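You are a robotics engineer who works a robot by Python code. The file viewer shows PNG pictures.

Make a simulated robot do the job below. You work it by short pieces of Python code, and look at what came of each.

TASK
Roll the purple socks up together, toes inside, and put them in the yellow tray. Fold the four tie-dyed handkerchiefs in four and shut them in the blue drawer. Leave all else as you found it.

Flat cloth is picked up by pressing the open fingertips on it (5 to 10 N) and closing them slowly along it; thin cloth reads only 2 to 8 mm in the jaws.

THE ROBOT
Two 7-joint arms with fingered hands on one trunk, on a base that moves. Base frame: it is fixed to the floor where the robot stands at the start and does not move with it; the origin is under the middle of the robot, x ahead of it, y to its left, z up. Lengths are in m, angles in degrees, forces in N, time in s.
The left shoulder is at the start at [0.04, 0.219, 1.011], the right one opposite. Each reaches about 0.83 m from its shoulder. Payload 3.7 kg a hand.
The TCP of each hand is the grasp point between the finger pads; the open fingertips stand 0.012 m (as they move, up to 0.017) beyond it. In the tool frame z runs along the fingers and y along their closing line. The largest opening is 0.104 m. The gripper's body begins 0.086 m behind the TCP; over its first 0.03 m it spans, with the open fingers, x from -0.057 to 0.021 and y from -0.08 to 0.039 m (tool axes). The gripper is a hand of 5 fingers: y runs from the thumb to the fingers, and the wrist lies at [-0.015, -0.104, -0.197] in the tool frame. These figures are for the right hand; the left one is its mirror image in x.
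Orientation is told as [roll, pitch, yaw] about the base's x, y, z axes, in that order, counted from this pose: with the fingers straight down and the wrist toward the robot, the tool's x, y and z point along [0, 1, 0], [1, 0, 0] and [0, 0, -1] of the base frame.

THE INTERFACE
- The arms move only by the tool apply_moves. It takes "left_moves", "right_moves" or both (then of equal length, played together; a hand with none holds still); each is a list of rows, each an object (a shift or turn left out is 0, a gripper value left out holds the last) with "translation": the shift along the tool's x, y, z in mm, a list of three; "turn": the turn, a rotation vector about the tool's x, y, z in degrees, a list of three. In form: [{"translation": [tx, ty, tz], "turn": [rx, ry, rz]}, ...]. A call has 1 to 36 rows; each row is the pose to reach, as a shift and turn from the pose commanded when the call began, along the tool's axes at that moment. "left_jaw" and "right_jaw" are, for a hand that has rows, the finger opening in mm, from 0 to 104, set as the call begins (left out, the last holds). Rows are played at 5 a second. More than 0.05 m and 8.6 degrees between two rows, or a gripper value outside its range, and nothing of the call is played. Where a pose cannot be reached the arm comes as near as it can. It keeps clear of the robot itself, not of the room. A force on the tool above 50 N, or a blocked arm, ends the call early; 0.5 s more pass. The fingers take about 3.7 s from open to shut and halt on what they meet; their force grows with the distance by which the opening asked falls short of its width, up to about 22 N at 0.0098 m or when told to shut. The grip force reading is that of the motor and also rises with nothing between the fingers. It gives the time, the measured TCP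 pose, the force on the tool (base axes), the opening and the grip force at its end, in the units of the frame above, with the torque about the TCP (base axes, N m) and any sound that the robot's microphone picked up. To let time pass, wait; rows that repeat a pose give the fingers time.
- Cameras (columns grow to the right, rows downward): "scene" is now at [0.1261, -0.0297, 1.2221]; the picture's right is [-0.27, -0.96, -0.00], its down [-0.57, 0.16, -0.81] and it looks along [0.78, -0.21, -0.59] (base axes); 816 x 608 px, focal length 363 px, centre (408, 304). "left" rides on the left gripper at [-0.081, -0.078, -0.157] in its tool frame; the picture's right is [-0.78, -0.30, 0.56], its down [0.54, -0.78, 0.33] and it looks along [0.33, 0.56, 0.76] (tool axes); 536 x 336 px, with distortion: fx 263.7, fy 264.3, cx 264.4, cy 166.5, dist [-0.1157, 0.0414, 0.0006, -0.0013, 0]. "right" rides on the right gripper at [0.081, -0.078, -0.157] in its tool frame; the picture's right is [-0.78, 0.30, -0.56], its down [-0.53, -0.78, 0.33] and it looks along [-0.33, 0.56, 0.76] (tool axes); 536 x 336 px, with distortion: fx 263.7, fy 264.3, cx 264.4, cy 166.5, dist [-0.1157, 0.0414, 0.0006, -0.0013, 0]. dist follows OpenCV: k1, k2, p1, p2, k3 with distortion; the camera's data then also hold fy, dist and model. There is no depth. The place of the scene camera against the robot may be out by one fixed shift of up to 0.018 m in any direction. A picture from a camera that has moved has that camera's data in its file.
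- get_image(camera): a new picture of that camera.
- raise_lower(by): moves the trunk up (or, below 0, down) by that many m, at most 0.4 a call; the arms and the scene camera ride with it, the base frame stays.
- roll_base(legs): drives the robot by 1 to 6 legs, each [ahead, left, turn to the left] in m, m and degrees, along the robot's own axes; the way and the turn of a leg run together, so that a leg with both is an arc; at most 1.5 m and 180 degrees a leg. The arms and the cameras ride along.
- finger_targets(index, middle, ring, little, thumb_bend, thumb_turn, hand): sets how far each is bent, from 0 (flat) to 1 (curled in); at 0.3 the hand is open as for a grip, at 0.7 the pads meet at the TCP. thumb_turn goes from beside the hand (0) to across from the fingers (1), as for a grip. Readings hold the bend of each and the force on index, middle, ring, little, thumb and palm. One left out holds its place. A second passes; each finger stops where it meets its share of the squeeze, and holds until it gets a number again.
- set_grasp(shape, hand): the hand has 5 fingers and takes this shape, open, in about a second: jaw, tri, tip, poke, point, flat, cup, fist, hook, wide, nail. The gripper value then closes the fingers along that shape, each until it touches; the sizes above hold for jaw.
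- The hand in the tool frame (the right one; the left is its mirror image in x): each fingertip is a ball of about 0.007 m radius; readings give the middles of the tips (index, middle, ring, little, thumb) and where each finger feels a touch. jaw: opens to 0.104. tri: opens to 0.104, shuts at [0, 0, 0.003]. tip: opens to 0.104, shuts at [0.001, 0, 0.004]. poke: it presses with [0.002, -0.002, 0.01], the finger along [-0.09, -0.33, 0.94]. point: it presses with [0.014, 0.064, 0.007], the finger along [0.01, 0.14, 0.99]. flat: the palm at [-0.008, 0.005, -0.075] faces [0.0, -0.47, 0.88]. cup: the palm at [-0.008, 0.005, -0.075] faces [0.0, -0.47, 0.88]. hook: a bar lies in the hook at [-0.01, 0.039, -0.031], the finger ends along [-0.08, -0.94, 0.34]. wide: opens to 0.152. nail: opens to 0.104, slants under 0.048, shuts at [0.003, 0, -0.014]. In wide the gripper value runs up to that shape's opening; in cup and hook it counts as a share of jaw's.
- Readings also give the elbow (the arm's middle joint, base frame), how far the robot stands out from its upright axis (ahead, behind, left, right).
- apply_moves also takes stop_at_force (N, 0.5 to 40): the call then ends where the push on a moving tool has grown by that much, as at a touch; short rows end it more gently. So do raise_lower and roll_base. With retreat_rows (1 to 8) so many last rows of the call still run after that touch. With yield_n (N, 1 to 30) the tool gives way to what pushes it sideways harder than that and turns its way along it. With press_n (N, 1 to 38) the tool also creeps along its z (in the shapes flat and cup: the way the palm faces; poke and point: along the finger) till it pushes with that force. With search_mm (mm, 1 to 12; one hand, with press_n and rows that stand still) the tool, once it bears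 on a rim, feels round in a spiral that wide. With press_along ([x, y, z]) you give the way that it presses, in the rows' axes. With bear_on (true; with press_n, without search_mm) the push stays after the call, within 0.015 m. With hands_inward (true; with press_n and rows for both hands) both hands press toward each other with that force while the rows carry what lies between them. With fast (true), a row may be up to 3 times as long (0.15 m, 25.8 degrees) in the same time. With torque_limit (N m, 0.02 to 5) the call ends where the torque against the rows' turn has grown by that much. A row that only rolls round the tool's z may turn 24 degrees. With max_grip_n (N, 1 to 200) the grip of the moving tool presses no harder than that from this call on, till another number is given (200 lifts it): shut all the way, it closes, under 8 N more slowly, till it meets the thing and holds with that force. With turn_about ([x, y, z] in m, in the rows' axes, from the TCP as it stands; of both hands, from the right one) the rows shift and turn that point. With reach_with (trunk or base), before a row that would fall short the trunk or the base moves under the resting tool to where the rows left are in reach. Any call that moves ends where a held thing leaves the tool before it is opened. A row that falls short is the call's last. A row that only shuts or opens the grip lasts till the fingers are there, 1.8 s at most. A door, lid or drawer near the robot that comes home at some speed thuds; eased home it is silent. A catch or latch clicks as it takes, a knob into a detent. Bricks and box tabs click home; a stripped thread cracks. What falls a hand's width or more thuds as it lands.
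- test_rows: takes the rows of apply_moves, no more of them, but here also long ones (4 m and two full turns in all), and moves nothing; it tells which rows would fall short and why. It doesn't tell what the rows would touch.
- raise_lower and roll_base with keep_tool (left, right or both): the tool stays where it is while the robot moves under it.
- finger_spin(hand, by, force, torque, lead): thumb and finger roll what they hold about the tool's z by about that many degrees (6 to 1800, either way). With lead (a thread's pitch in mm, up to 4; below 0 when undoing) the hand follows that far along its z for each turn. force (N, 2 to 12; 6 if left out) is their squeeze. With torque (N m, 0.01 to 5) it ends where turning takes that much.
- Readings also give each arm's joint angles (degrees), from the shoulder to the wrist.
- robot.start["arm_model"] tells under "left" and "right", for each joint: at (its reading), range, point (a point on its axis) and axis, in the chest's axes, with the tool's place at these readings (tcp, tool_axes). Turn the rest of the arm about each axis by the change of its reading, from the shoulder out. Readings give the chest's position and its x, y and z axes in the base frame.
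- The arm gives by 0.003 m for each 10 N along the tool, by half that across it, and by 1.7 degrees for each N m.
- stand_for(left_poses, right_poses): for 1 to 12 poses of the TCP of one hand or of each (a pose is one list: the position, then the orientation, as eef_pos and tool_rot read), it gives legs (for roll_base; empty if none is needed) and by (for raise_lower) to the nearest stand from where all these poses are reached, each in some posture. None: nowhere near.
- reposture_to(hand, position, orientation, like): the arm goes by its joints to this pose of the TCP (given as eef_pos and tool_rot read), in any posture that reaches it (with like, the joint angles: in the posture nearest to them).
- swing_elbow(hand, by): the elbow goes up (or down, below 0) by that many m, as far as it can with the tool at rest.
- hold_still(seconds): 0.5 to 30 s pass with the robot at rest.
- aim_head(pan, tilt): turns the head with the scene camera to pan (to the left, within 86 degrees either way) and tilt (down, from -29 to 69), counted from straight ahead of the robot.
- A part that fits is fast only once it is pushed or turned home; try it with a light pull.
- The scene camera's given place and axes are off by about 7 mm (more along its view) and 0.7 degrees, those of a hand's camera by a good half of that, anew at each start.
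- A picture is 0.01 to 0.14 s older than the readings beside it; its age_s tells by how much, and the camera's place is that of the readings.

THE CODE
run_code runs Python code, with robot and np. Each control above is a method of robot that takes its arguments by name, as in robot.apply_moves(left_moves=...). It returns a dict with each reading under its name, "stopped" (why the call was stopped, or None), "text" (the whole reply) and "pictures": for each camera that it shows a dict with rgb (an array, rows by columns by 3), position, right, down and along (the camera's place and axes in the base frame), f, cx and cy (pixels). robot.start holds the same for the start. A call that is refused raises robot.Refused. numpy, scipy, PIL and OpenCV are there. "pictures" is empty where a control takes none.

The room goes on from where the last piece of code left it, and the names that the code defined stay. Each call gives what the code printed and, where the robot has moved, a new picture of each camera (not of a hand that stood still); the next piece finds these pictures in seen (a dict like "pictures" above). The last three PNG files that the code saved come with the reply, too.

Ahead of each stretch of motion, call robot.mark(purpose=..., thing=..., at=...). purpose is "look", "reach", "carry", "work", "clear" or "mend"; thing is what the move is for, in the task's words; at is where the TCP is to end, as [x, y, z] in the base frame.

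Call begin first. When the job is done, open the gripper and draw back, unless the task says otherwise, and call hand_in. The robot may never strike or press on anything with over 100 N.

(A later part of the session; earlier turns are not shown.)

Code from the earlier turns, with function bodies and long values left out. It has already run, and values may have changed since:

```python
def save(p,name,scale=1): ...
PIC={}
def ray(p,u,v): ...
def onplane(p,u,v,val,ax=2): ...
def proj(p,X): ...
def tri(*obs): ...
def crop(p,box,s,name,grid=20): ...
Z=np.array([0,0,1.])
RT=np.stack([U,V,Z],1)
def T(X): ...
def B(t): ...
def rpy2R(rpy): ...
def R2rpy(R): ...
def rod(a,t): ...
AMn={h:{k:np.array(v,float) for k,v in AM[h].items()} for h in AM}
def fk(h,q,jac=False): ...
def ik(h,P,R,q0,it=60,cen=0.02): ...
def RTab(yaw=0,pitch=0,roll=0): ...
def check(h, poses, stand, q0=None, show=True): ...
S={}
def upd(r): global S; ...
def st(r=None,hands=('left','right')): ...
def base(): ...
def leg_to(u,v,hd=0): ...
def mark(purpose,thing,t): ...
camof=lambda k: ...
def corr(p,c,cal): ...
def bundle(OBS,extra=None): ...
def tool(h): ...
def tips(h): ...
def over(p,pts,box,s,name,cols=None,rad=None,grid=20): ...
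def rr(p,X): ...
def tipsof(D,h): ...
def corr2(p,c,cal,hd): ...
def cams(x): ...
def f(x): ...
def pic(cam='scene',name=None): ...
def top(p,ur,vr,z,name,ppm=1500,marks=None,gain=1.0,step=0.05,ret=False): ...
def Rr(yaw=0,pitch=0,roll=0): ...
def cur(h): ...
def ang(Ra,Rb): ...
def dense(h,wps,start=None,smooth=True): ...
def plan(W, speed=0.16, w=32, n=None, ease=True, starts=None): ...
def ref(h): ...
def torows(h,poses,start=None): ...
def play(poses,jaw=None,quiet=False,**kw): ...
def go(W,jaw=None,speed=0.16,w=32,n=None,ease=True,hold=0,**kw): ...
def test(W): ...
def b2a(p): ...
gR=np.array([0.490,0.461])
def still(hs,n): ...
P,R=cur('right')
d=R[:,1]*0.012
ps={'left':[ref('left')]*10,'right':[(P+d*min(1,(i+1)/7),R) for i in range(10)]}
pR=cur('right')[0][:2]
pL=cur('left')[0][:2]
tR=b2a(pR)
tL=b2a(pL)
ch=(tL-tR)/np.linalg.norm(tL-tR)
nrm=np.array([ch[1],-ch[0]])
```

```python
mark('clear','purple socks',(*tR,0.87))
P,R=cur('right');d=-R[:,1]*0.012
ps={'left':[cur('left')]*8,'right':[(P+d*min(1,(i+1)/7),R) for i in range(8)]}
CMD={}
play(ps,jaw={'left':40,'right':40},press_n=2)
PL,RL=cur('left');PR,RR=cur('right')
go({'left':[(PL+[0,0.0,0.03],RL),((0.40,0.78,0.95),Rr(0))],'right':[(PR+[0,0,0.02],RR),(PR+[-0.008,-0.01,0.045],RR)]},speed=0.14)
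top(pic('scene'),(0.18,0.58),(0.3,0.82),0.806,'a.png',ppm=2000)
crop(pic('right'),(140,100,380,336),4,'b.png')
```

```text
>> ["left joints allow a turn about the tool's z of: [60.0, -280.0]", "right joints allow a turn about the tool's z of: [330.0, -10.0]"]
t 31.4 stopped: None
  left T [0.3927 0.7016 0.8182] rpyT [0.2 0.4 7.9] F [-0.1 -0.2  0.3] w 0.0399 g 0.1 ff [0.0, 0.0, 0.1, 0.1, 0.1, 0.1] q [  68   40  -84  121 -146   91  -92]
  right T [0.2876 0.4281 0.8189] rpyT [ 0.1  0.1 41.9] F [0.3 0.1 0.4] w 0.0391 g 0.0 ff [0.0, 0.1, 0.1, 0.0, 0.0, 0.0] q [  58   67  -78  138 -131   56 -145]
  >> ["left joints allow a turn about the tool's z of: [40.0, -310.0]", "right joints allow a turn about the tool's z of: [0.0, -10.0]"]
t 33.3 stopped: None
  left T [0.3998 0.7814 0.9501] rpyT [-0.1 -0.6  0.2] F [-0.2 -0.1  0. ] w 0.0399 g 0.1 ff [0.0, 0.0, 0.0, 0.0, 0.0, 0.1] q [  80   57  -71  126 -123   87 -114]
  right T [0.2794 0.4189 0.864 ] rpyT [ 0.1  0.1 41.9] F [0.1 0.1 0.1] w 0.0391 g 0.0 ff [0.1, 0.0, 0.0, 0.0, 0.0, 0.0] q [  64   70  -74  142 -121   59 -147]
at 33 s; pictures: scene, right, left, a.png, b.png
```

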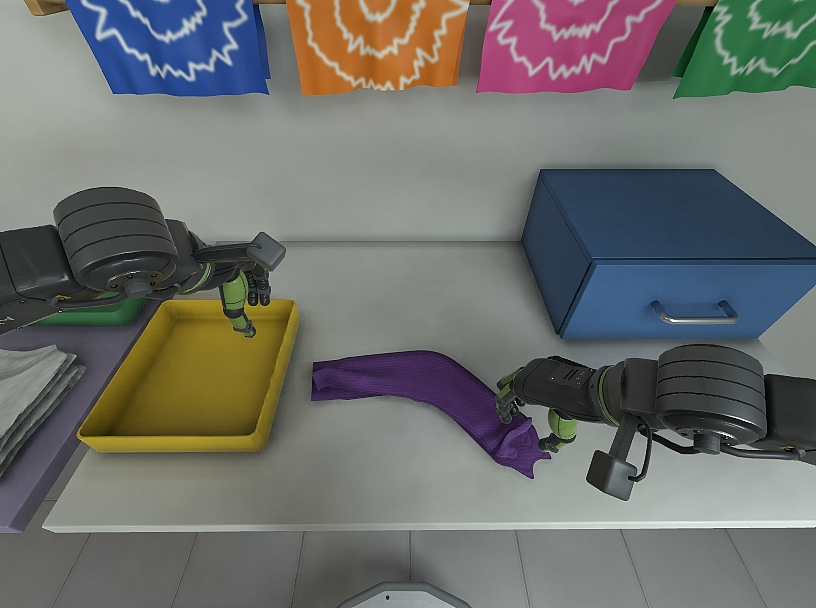

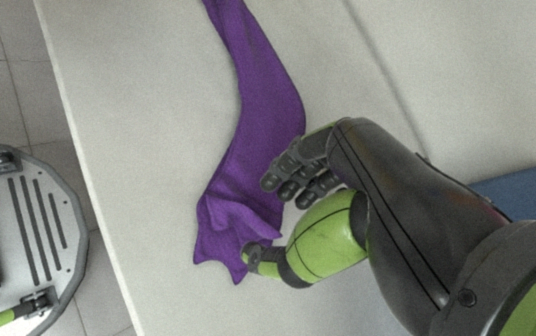

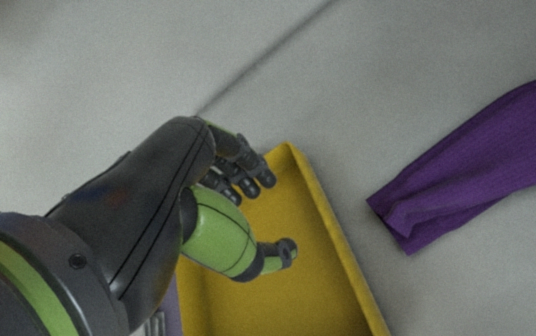

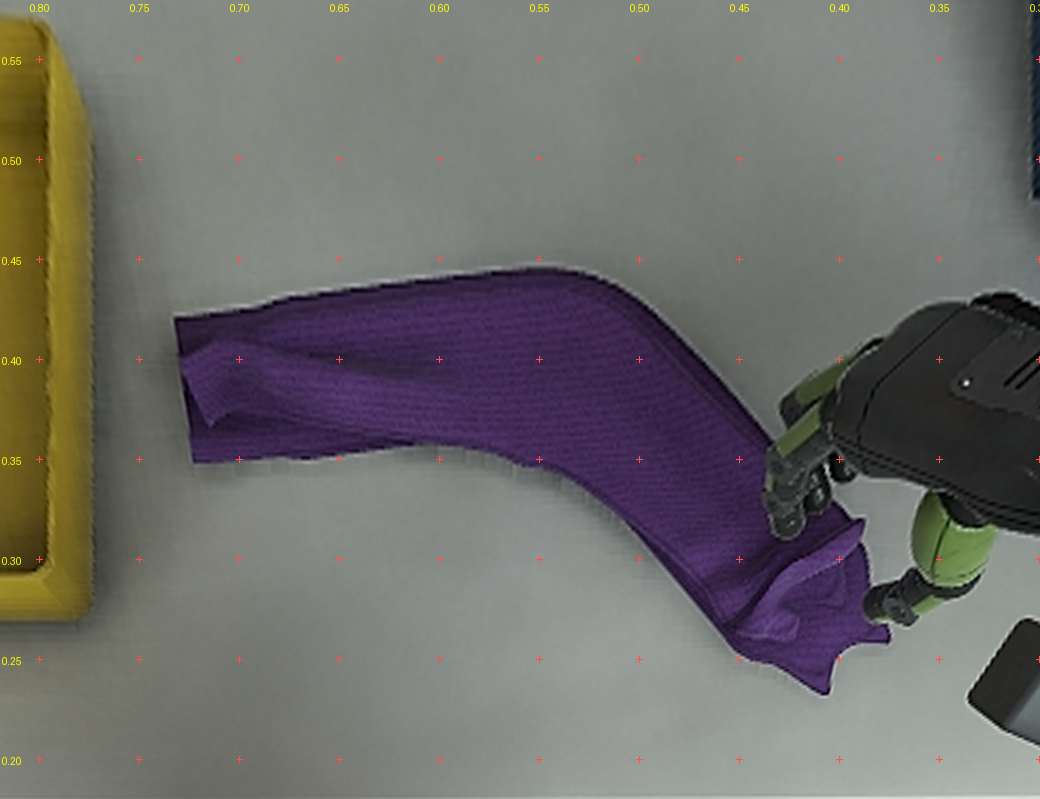

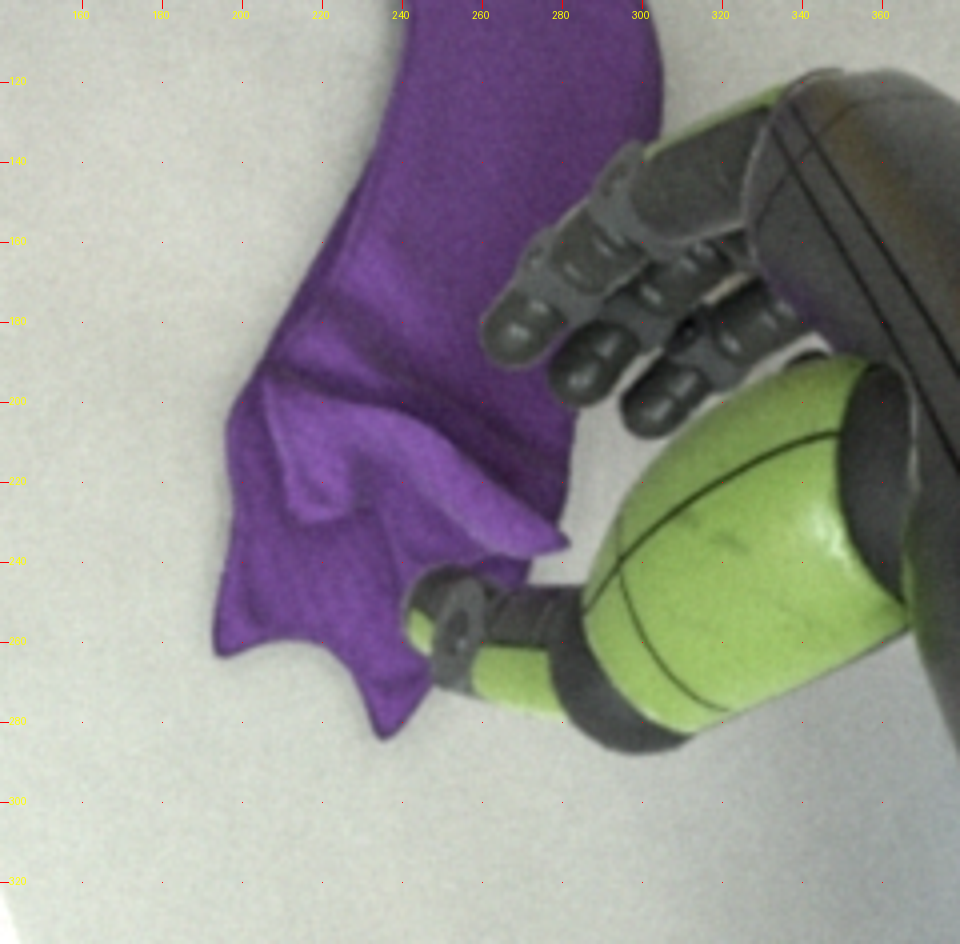

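```python
def margin(h,q):
    rg=AMn[h]['range'];return np.minimum(q-rg[:,0],rg[:,1]-q).min()
def evalstand(h,poses,stand,q0):
    out=check(h,[(t,RT@R) for t,R in poses],stand,q0,show=False)
    return [(-round(ep*1000+er) if (ep>0.002 or er>1) else int(margin(h,q))) for q,ep,er in out]
poses=[((0.27,0.41,0.815),Rr(42,0)),((0.27,0.41,0.815),Rr(42,-30)),((0.29,0.43,0.83),Rr(42,10)),((0.30,0.44,0.83),Rr(42,55)),((0.33,0.47,0.83),Rr(42,10)),((0.38,0.52,0.83),Rr(50,-30)),((0.40,0.54,0.83),Rr(70,10)),((0.41,0.56,0.83),Rr(90,45)),((0.41,0.58,0.83),Rr(98,0)),((0.41,0.58,0.83),Rr(98,-30)),((0.39,0.70,0.83),Rr(98,-30)),((0.39,0.72,0.83),Rr(98,10)),((0.39,0.72,0.83),Rr(98,45))]
import time;t0=time.time()
for stand in [(-0.06,0.58,1.11,0),(-0.16,0.58,1.11,0),(-0.16,0.45,1.11,0),(-0.12,0.45,1.11,25),(-0.16,0.4,1.11,25),(-0.12,0.35,1.11,40),(-0.18,0.4,1.11,40),(-0.12,0.35,1.2,40),(-0.12,0.45,1.2,40),(-0.12,0.45,1.2,25),(-0.12,0.45,1.03,25)]:
    print(stand,evalstand('right',poses,stand,S['right_joint angles']))
print(time.time()-t0)
```

```text
(-0.06, 0.58, 1.11, 0) [3, 5, 10, 19, 19, 12, -36, -59, -35, 8, 12, -41, -142]
(-0.16, 0.58, 1.11, 0) [17, 15, 14, -8, 15, 23, -54, -146, -35, 8, 9, -59, -198]
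(-0.16, 0.45, 1.11, 0) [26, 3, 31, -3, 29, 11, -68, -128, -39, -35, -67, -92, -183]
(-0.12, 0.45, 1.11, 25) [-14, -19, 9, 22, 20, 3, 3, -93, -39, 11, 15, -55, -143]
(-0.16, 0.4, 1.11, 25) [10, -10, 21, 21, 33, 3, -16, -85, -64, 11, 12, -56, -140]
(-0.12, 0.35, 1.11, 40) [-22, -43, 8, 22, 20, -17, 12, -49, -67, 15, 18, -51, -129]
(-0.18, 0.4, 1.11, 40) [3, -10, 13, 19, 24, 3, -4, -71, -58, 10, 14, -56, -134]
(-0.12, 0.35, 1.2, 40) [-15, -43, 15, 28, 24, -19, 14, -49, -33, 19, 22, -44, -121]
(-0.12, 0.45, 1.2, 40) [3, -19, 7, 25, 16, 3, 9, -58, -31, 12, 21, -48, -125]
(-0.12, 0.45, 1.2, 25) [3, -17, 16, 26, 27, 3, 3, -106, -22, 15, 17, -49, -136]
(-0.12, 0.45, 1.03, 25) [-29, -67, 7, 17, 18, 5, 3, -73, -60, 6, 11, -60, -173]
2.0663108825683594
at 33 s; pictures: none, as the robot has not moved
```

```python
def dirv(a): return np.array([np.cos(np.radians(a)),np.sin(np.radians(a)),0])
toe=np.array([0.257,0.395,0]);heel=np.array([0.405,0.545,0])
f_=lambda s,z: toe+dirv(42)*s+Z*z
l_=lambda s,z: heel+dirv(96)*s+Z*z
poses=[(f_(0.04,.815),Rr(42,0)),(f_(0.06,.83),Rr(42,55)),(f_(0.06,.83),Rr(42,10)),(f_(0.06,.82),Rr(42,-30)),(f_(-0.02,.81),Rr(42,-20)),(f_(0.14,.81),Rr(42,-20)),(f_(0.16,.83),Rr(42,10)),(f_(0.18,.83),Rr(42,50)),(f_(0.18,.83),Rr(42,0)),(l_(-0.08,.83),Rr(75,-20)),(l_(0.08,.83),Rr(80,-20)),(l_(0.14,.83),Rr(80,-20))]
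res=[]
for u in(-0.12,-0.17,-0.22):
  for v in(0.45,0.55,0.65):
    for hd in(0,15,30):
      for z in (1.11,1.2):
        e=evalstand('right',poses,(u,v,z,hd),S['right_joint angles']);res.append((min(e),sum(e),(u,v,z,hd),e))
for r_ in sorted(res,reverse=True)[:14]:print(r_)
```

```text
(6, 151, (-0.12, 0.65, 1.11, 30), [6, 9, 8, 13, 11, 13, 16, 8, 18, 25, 18, 6])
(3, 160, (-0.12, 0.55, 1.2, 15), [12, 16, 21, 3, 5, 3, 28, 3, 26, 8, 16, 19])
(-5, 157, (-0.17, 0.45, 1.2, 30), [7, 19, 24, -5, 3, 3, 32, -4, 25, 14, 19, 20])
(-9, 125, (-0.12, 0.55, 1.11, 15), [7, 18, 14, 8, -6, 10, 26, 6, 30, -9, 8, 13])
(-12, 126, (-0.12, 0.45, 1.2, 15), [8, 20, 26, -12, -7, -12, 36, -9, 25, 15, 18, 18])
(-17, 130, (-0.12, 0.45, 1.2, 30), [3, 26, 15, -16, -12, -17, 28, 14, 17, 19, 26, 27])
(-19, 124, (-0.17, 0.55, 1.11, 15), [17, 9, 24, 10, 8, 16, 19, -19, 25, 3, 5, 7])
(-21, 121, (-0.17, 0.45, 1.11, 30), [9, 21, 17, 3, -21, 3, 32, 5, 36, -5, 9, 12])
(-23, 143, (-0.12, 0.45, 1.11, 15), [10, 22, 19, 3, -23, 3, 36, 4, 37, 5, 13, 14])
(-24, 128, (-0.12, 0.55, 1.11, 0), [18, 9, 26, 9, 8, 14, 21, -24, 28, 3, 7, 9])
(-25, 133, (-0.17, 0.55, 1.2, 15), [22, 6, 28, 6, 8, 7, 21, -25, 32, 7, 10, 11])
(-25, 119, (-0.22, 0.45, 1.11, 30), [19, 12, 28, 3, 5, 8, 24, -25, 33, 3, 4, 5])
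(-25, 40, (-0.22, 0.55, 1.11, 30), [18, 7, 18, -17, 11, 7, 14, -20, 21, -25, 3, 3])
(-26, 120, (-0.22, 0.55, 1.2, 30), [19, 4, 24, 10, 8, 10, 15, -26, 28, 5, 11, 12])
at 33 s; pictures: none, as the robot has not moved
```

```python
mark('reach','purple socks',cur('right')[0])
r=robot.roll_base(legs=[leg_to(-0.14,0.56,18)],keep_tool='right');upd(r)
r=robot.raise_lower(by=0.05,keep_tool='right');st(r);print(base());CMD={}
p=pic('scene','s7');top(p,(0.18,0.42),(0.33,0.57),0.806,'a.png',ppm=4000,step=0.02)
top(pic('right','r7'),(0.18,0.42),(0.33,0.57),0.806,'b.png',ppm=4000,step=0.02,marks=T(tips('right')))
```

```text
t 38.0 stopped: None
  left T [0.2328 0.8949 1.0001] rpyT [-0.1 -0.5 18.9] F [-0.3 -0.1  0. ] w 0.0399 g 0.1 ff [0.0, 0.0, 0.1, 0.0, 0.0, 0.0] q [  80   57  -70  126 -123   87 -114]
  right T [0.28   0.4189 0.8624] rpyT [ 0.2  0.2 42.1] F [ 0.2 -0.  -0.3] w 0.0391 g 0.1 ff [0.2, 0.0, 0.1, 0.1, 0.0, 0.0] q [  53   86  -76  136 -133   45 -139]
(array([-0.1378,  0.562 ]), 18.2, 1.1614)
at 38 s; pictures: scene, left, a.png, b.png
```

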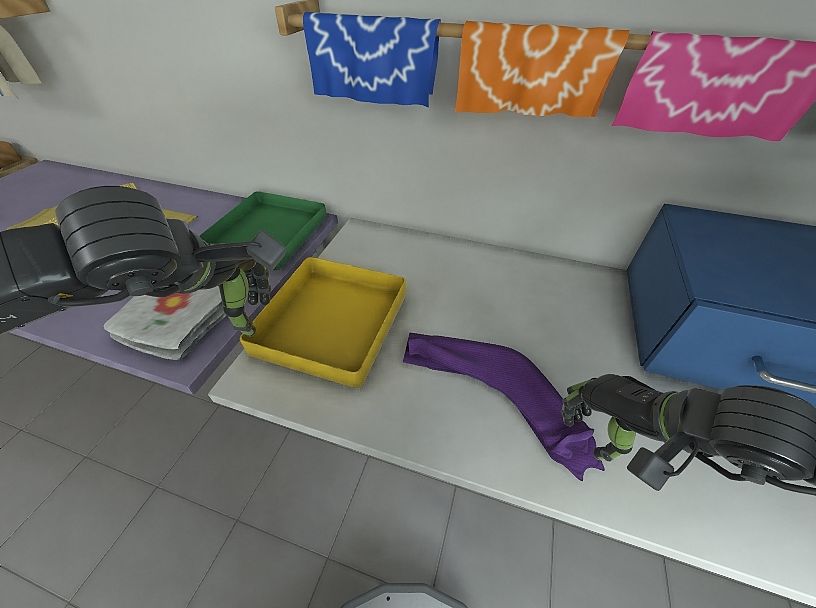

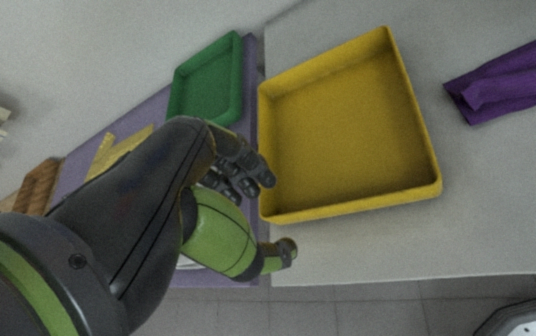

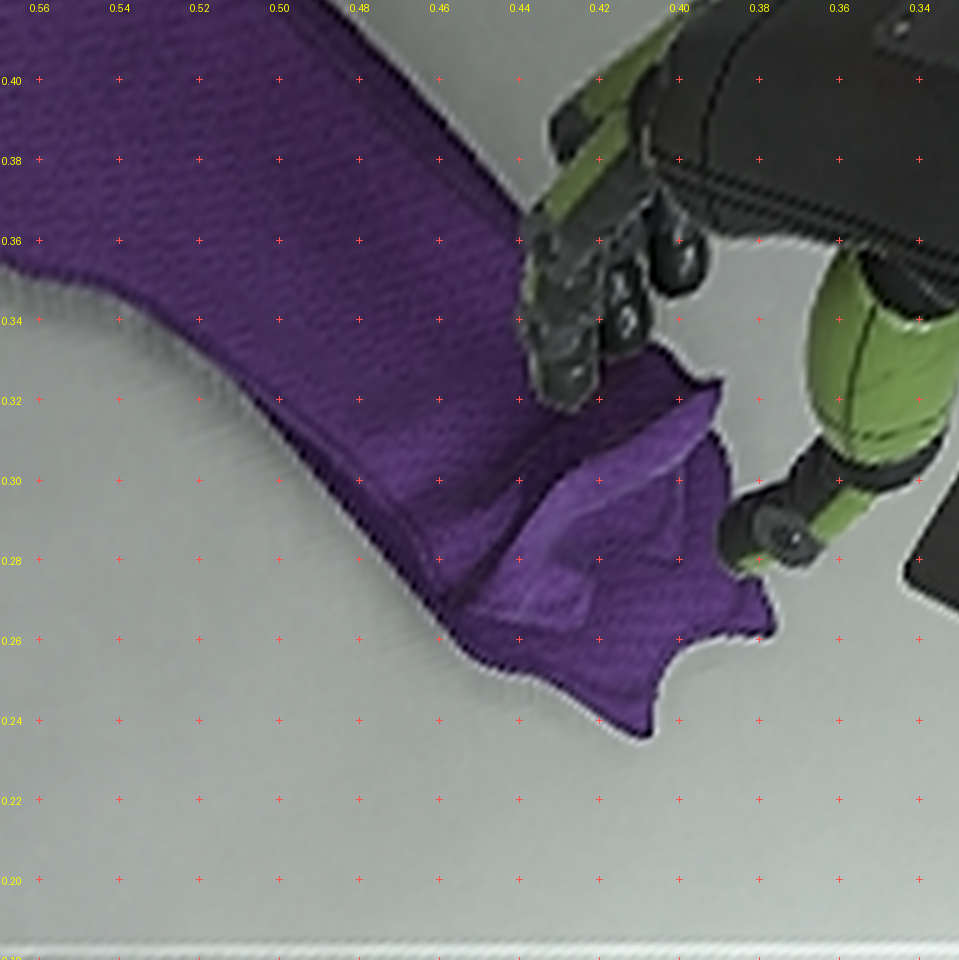

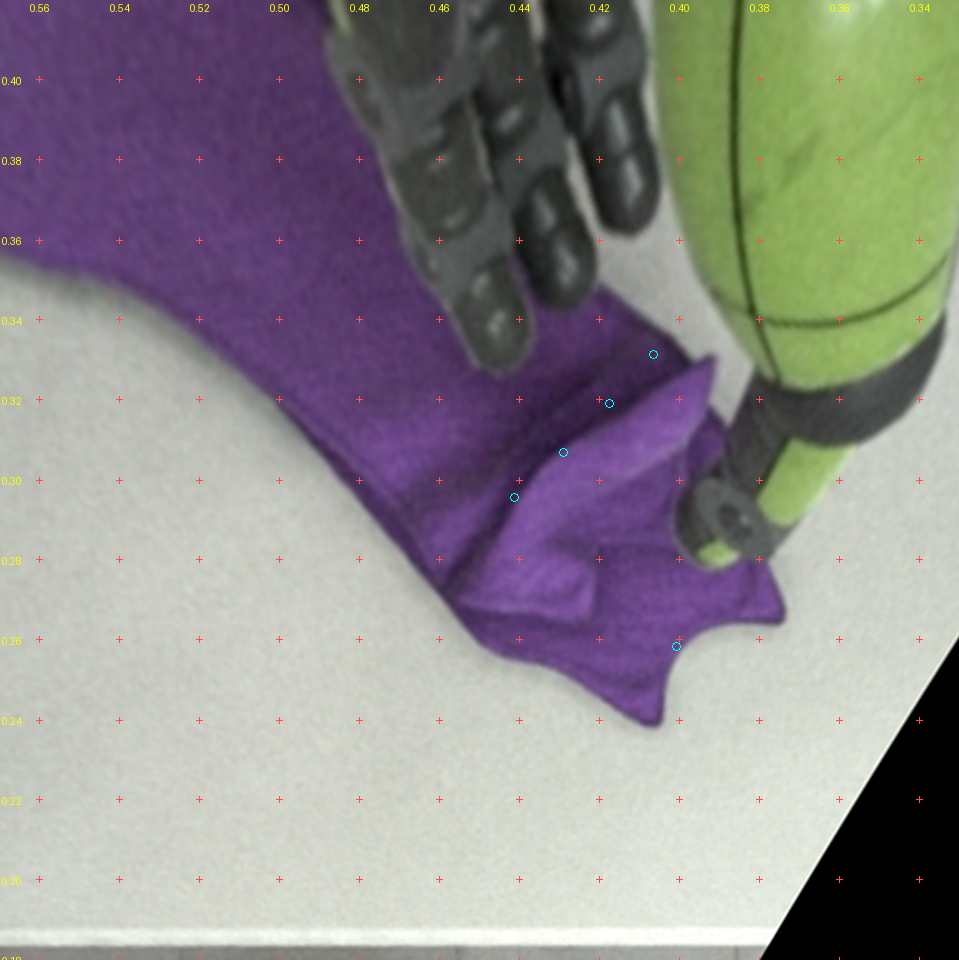

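```python
toe=np.array([0.260,0.398,0]);FD=dirv(42);FL=dirv(132)
f_=lambda s,z,l=0.003: toe+FD*s+Z*z+FL*l
def play(poses,jaw=None,quiet=False,**kw):
    N=len(next(iter(poses.values())));nc=int(np.ceil(N/36));sz=int(np.ceil(N/nc));r=None
    for c in range(nc):
        a=dict(kw);part={h:poses[h][c*sz:(c+1)*sz] for h in poses}
        for h in poses:
            a[h+'_moves']=torows(h,part[h])
            if jaw and h in jaw and c==0: a[h+'_jaw']=float(jaw[h])
        r=upd(robot.apply_moves(**a))
        for h in poses:
            P,R=cur(h);p_,R_=part[h][-1]
            free=r['stopped'] is None and not any(k in kw for k in('press_n','yield_n')) and np.linalg.norm(P-p_)<0.006 and ang(R,R_)<3
            CMD[h]=(p_,R_) if free else None
        extra=[l for l in r['text'].split('\n') if not l.startswith(('left_','right_','t:','trunk travel','robot x','stands out','chest','head pan')) and 'joints allow' not in l]
        if extra: print('  >>',extra)
        if r['stopped']: break
    if not quiet: st(hands=tuple(poses))
    return r
test({'right':[(f_(0.0375,0.82),Rr(42)),(f_(0.06,0.82),Rr(42)),(f_(0.07,0.835),Rr(42,30)),(f_(0.075,0.835),Rr(42,60)),(f_(0.075,0.835),Rr(42,75))]})
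mark('reach','purple socks',f_(0.0375,0.815))
go({'right':[(f_(0.0375,0.84),Rr(42)),(f_(0.0375,0.819),Rr(42))]},jaw={'right':46},speed=0.07,quiet=True)
play(still(['right'],5),press_n=6)
mark('work','purple socks',f_(0.06,0.815))
P,R=cur('right');play({'right':[(P+FD*0.021*min(1,(i+1)/8),R) for i in range(10)]},jaw={'right':0},press_n=6)
crop(pic('right'),(140,100,380,336),4,'a.png');crop(pic('scene'),(480,360,700,520),5,'b.png')
```

```text
every row is in reach
right fingertips at the last pose, as now bent (base frame): [[0.458, 0.311, 0.809], [0.464, 0.295, 0.809], [0.473, 0.28, 0.809], [0.49, 0.27, 0.81], [0.447, 0.301, 0.862]]
t 40.8 stopped: None
  right T [0.2868 0.4257 0.8166] rpyT [ 0.  -0.6 42.1] F [-0.  -1.8  6.1] w 0.0451 g 0.1 ff [0.0, 0.0, 0.0, 0.0, 0.0, 0.1] q [  47   81  -79  131 -144   41 -134]
t 43.3 stopped: None
  right T [0.3022 0.4403 0.8171] rpyT [-0.1 -0.4 42.1] F [ 0.5 -1.1  6. ] w 0.0 g 22.1 ff [0.0, 0.0, 0.0, 0.0, 0.1, 0.1] q [  49   77  -78  128 -142   43 -136]
at 44 s; pictures: scene, right, a.png, b.png
```

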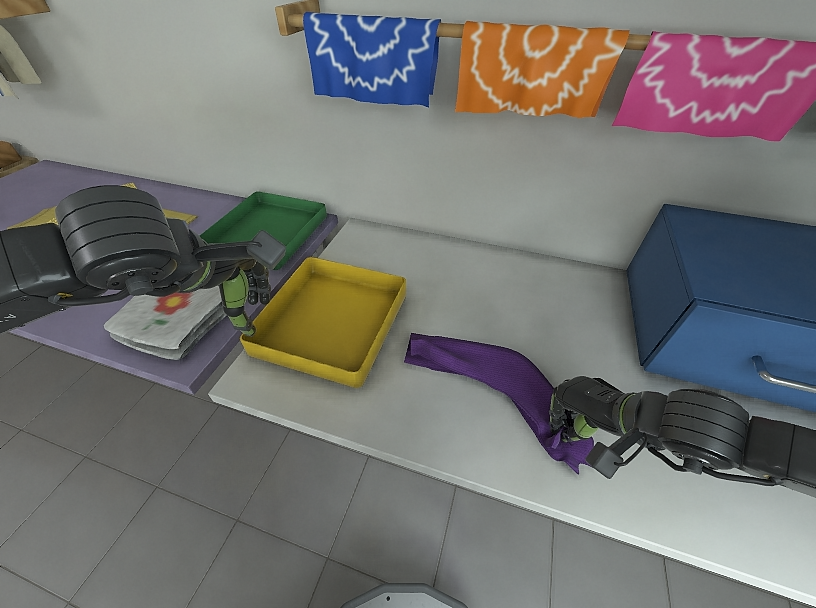

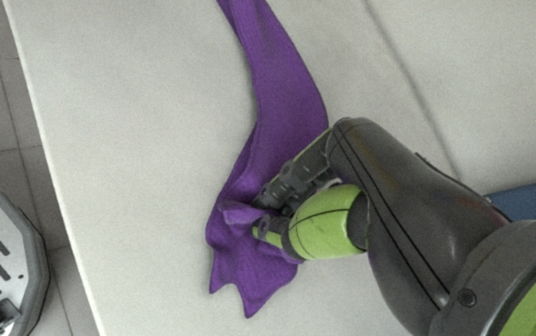

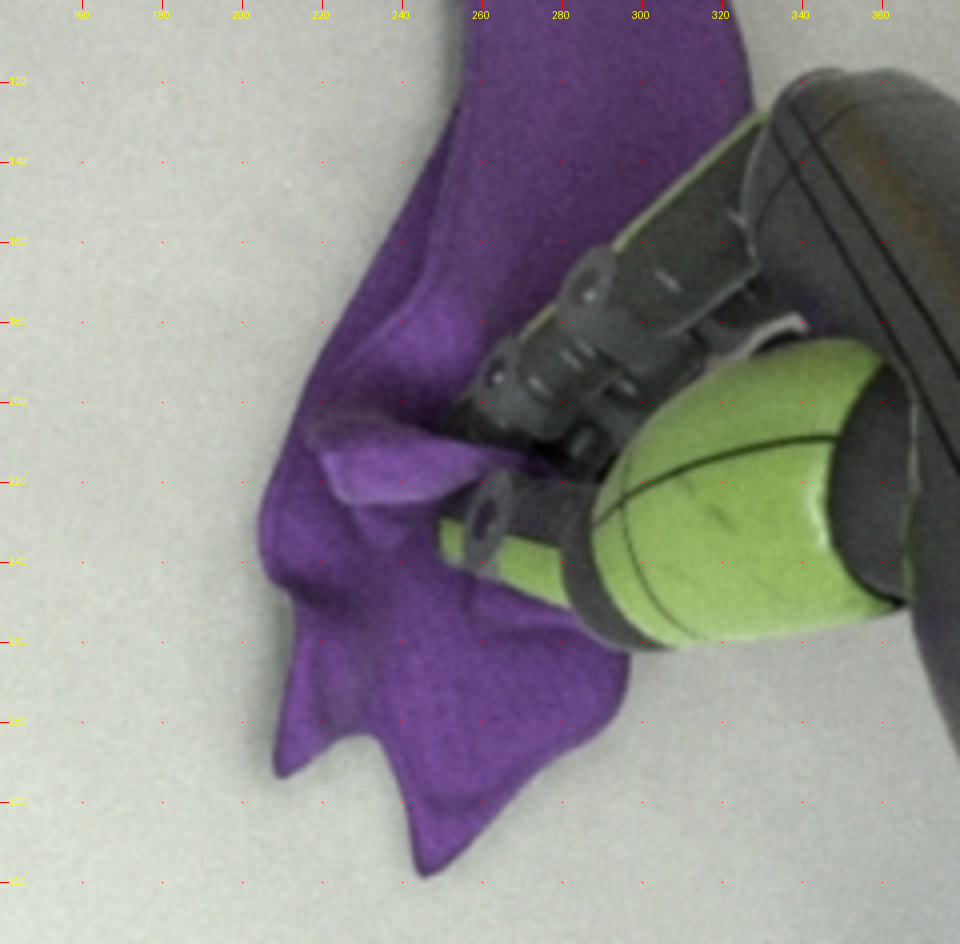

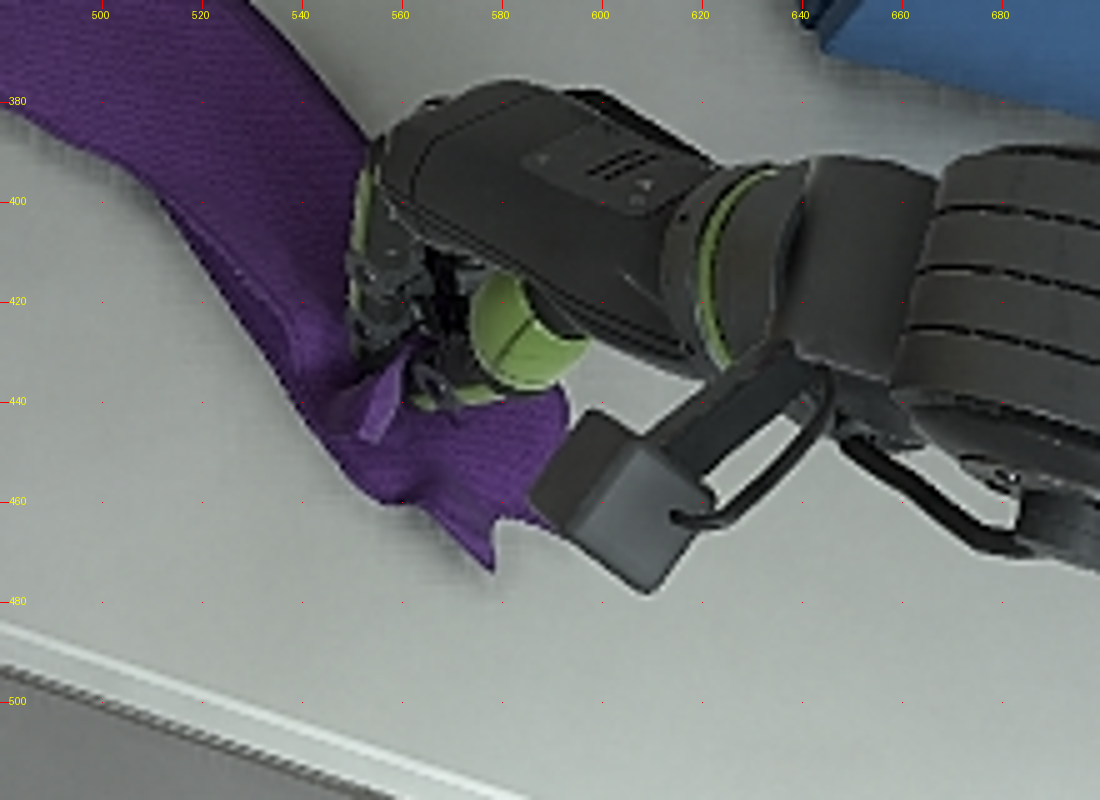

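```python
p=pic('scene','s8');q=pic('right','r8')
top(p,(0.2,0.4),(0.35,0.55),0.804,'a.png',ppm=4000,step=0.02,marks=T(tips('right')))
top(q,(0.2,0.4),(0.35,0.55),0.804,'b.png',ppm=4000,step=0.02,marks=T(tips('right')))
print(T(tri((p,578.5,474),(q,209.5,293.5))[0]),T(tips('right')))
print(T(tri((PIC['s7'],583.5,479.5),(PIC['r7'],194,263))[0]))
```

```text
[0.2521 0.4073 0.7885] [[0.3005 0.4481 0.8118]
 [0.3119 0.434  0.8125]
 [0.3205 0.4194 0.8157]
 [0.3325 0.4112 0.8291]
 [0.2951 0.4336 0.8135]]
[0.2375 0.4058 0.8071]
at 44 s; pictures: a.png, b.png
```

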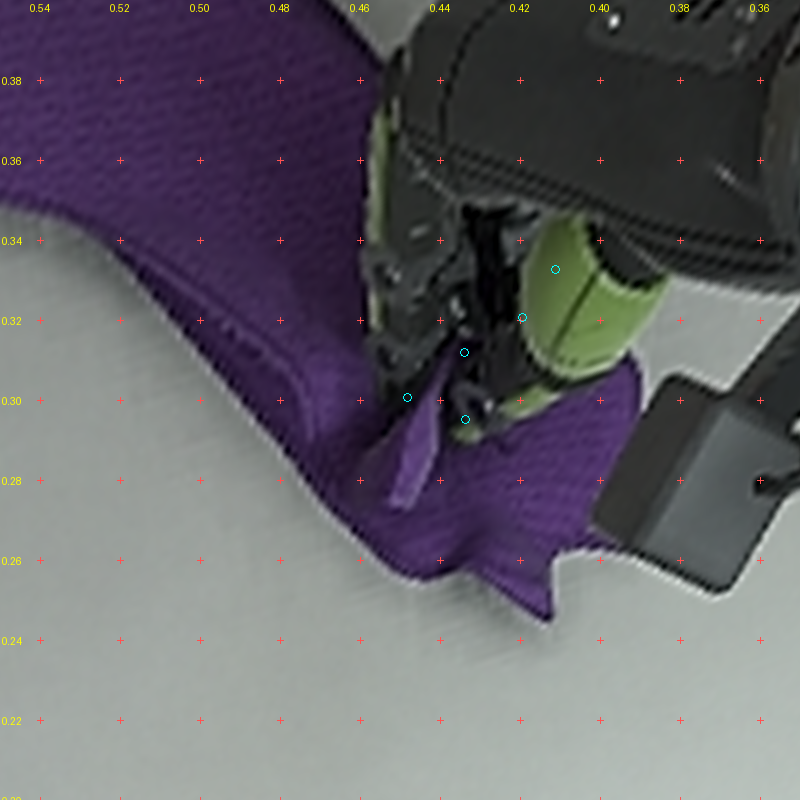

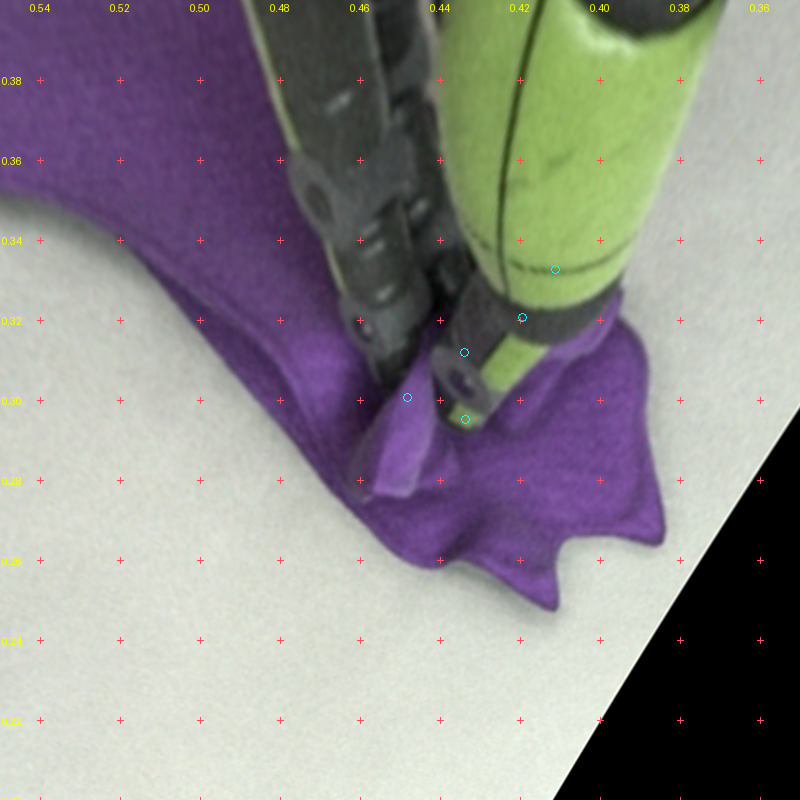

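```python
mark('mend','purple socks',f_(0.043,0.816))
P,R=cur('right')
go({'right':[(f_(0.054,0.823),Rr(42,0)),(f_(0.046,0.825),Rr(42,-4)),(f_(0.0445,0.822),Rr(42,-7))]},jaw={'right':42},n=8,quiet=True)
play(still(['right'],5),press_n=7)
print(T(tips('right')))
q=pic('right');top(q,(0.2,0.4),(0.35,0.55),0.804,'a.png',ppm=4000,step=0.02,marks=T(tips('right')))
```

```text
t 46.9 stopped: None
  right T [0.2898 0.4297 0.8177] rpyT [ 0.  -6.3 41.7] F [-0.5 -1.5  6.4] w 0.043 g 0.0 ff [0.0, 0.0, 0.0, 0.1, 0.0, 0.1] q [  43   82  -78  132 -156   36 -125]
[[0.3072 0.4531 0.8167]
 [0.3172 0.4409 0.8168]
 [0.3292 0.4268 0.8213]
 [0.3402 0.4165 0.8327]
 [0.2696 0.41   0.8114]]
at 47 s; pictures: scene, right, a.png
```

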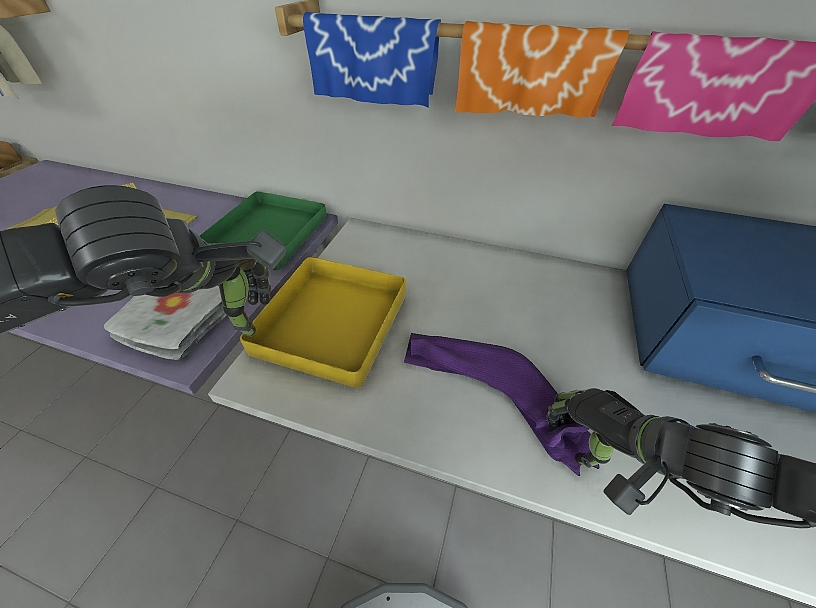

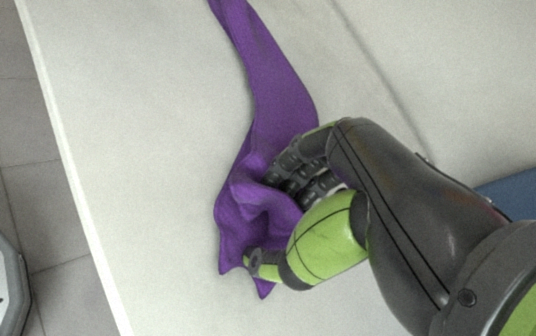

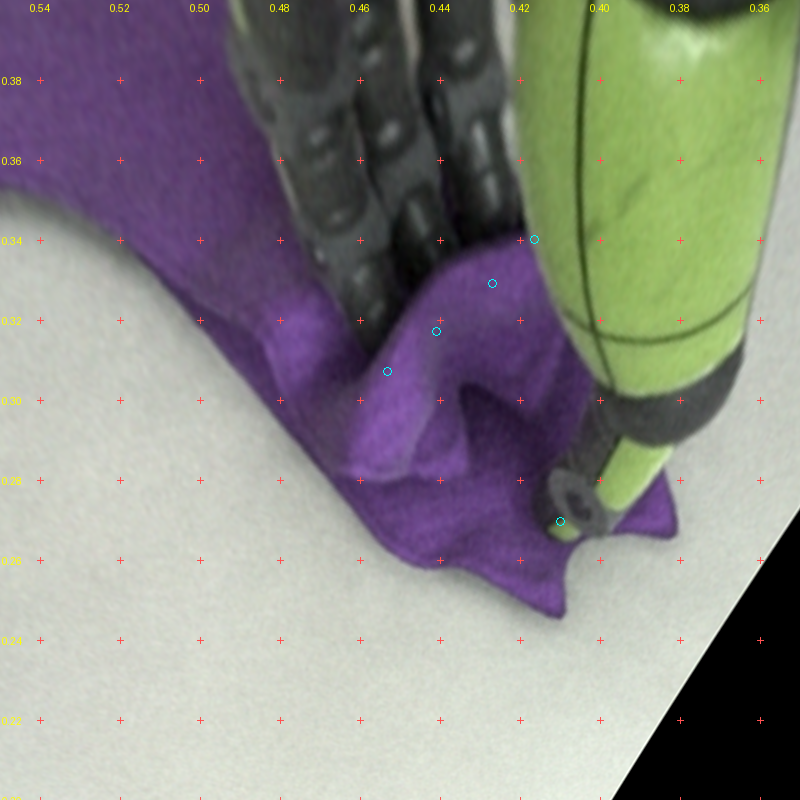

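```python
mark('work','purple socks',f_(0.06,0.815))
P,R=cur('right')
ps=[]
for i in range(10):
    a=min(1,(i+1)/8);ps.append((P+FD*0.017*a-Z*0.0015*a,Rr(42,-6.3-8*a**1.5)))
play({'right':ps},jaw={'right':0},press_n=7)
print(T(tips('right')))
crop(pic('right'),(140,100,380,336),4,'a.png');crop(pic('scene'),(480,360,700,520),5,'b.png')
```

```text
t 49.4 stopped: None
  right T [0.3024 0.4416 0.8188] rpyT [  0.1 -14.6  42.4] F [-1.7 -0.1  6.4] w 0.0 g 22.2 ff [0.0, 0.1, 0.0, 0.0, 0.0, 0.0] q [   1   77  -36  130 -164   30 -127]
[[0.3028 0.4491 0.8162]
 [0.3148 0.4345 0.8146]
 [0.3211 0.4203 0.8184]
 [0.3305 0.409  0.8302]
 [0.2956 0.4346 0.8129]]
at 50 s; pictures: scene, right, a.png, b.png
```

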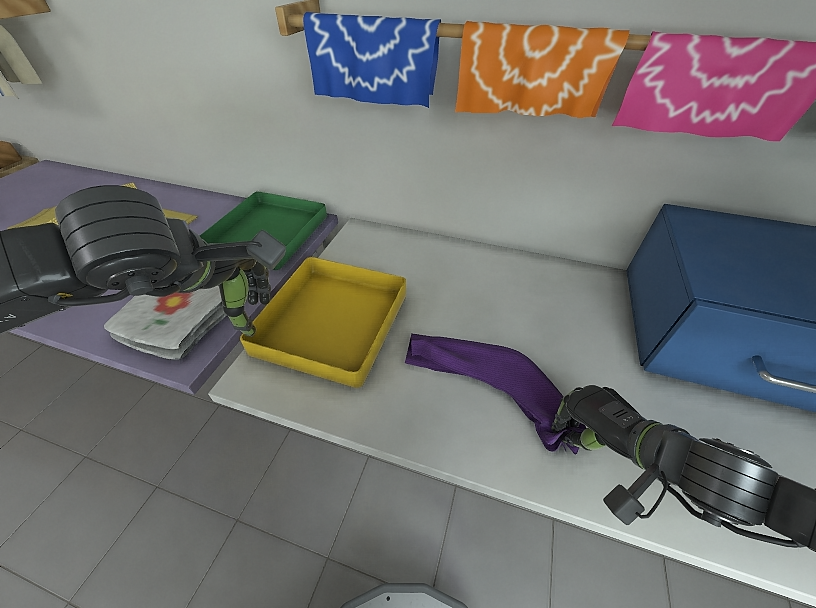

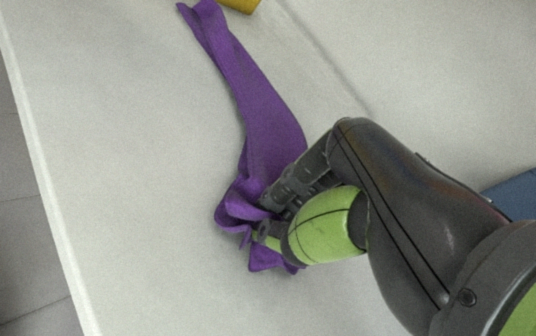

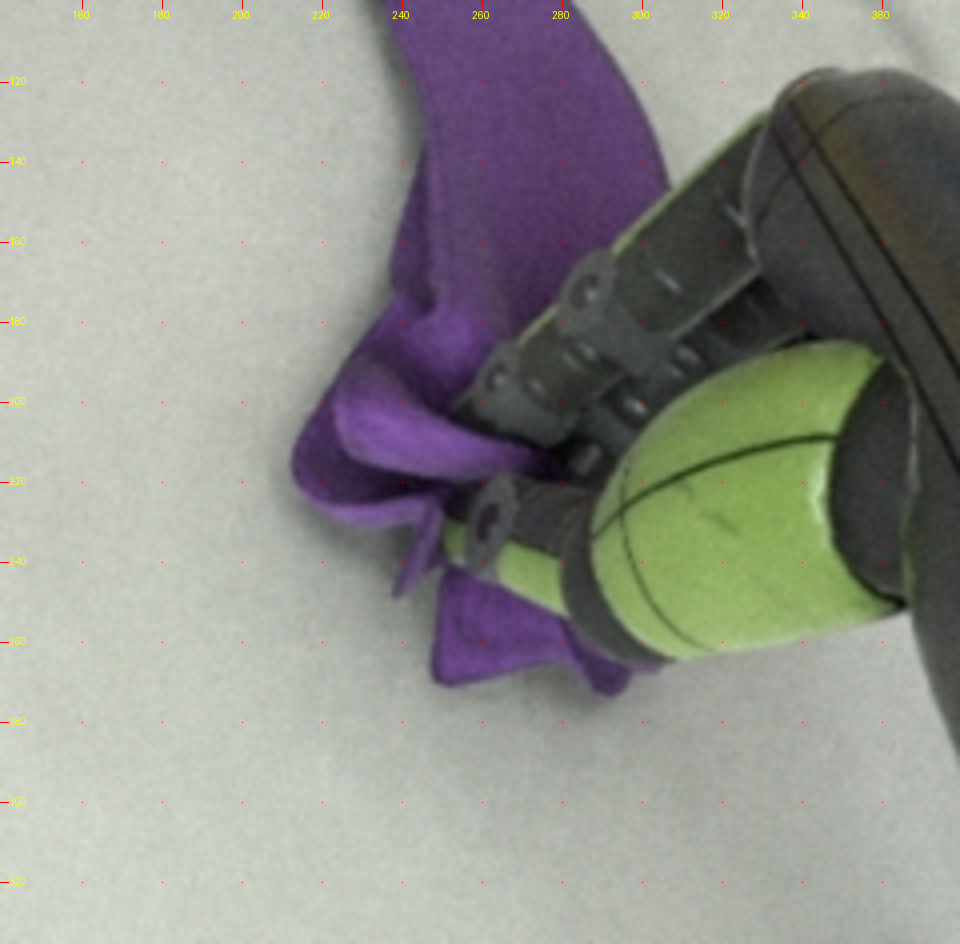

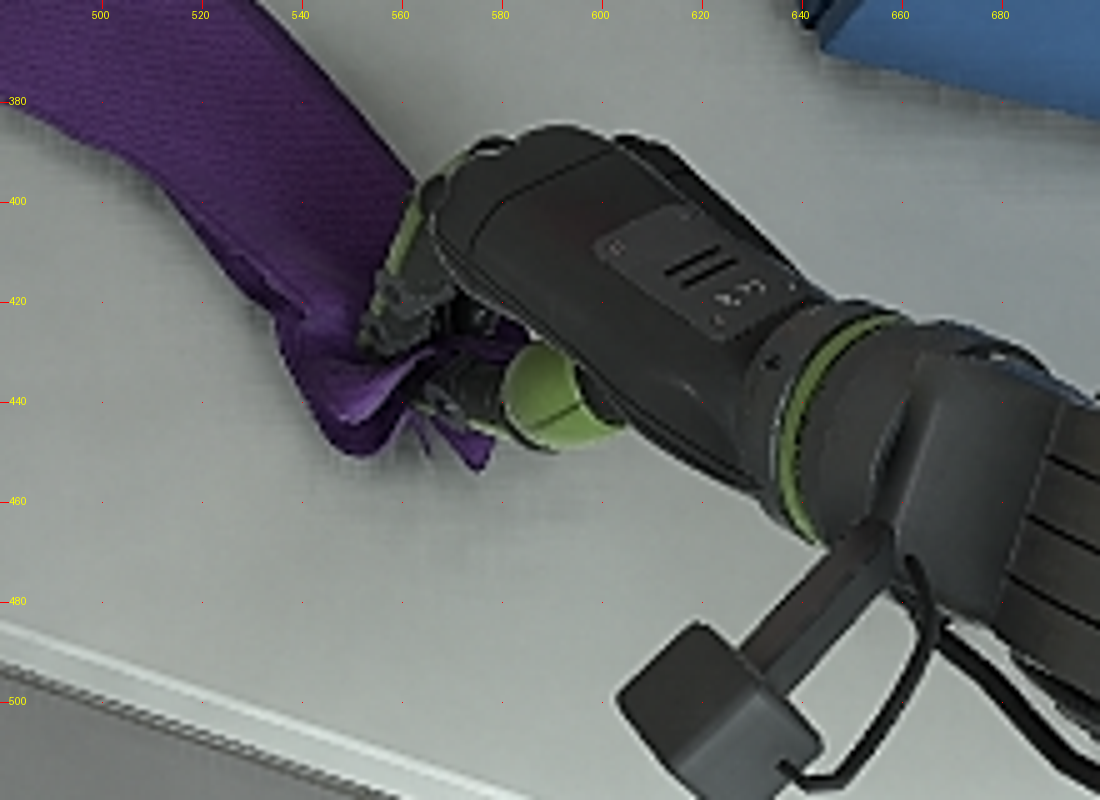

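```python
mark('work','purple socks',f_(0.09,0.833))
W={'right':[(f_(0.064,0.832),Rr(42,0)),(f_(0.078,0.840),Rr(42,35)),(f_(0.090,0.834),Rr(42,70))]}
test(W);go(W,w=35)
print(T(tips('right')))
crop(pic('right'),(140,100,380,336),4,'a.png');crop(pic('scene'),(440,340,660,500),5,'b.png')
```

```text
every row is in reach
right fingertips at the last pose, as now bent (base frame): [[0.467, 0.312, 0.826], [0.472, 0.294, 0.826], [0.481, 0.282, 0.831], [0.497, 0.272, 0.833], [0.464, 0.305, 0.84]]
t 53.4 stopped: None
  right T [0.3257 0.4599 0.8314] rpyT [ 0.  69.8 41.8] F [ 0.4 -0.   2.3] w 0.0 g 22.3 ff [0.0, 0.1, 0.0, 0.0, 0.0, 0.0] q [  70   29  -86   65  -96  110 -166]
[[0.3216 0.4611 0.8268]
 [0.332  0.447  0.8288]
 [0.3443 0.4385 0.8319]
 [0.3628 0.4353 0.8337]
 [0.321  0.4539 0.8402]]
at 54 s; pictures: scene, right, a.png, b.png
```

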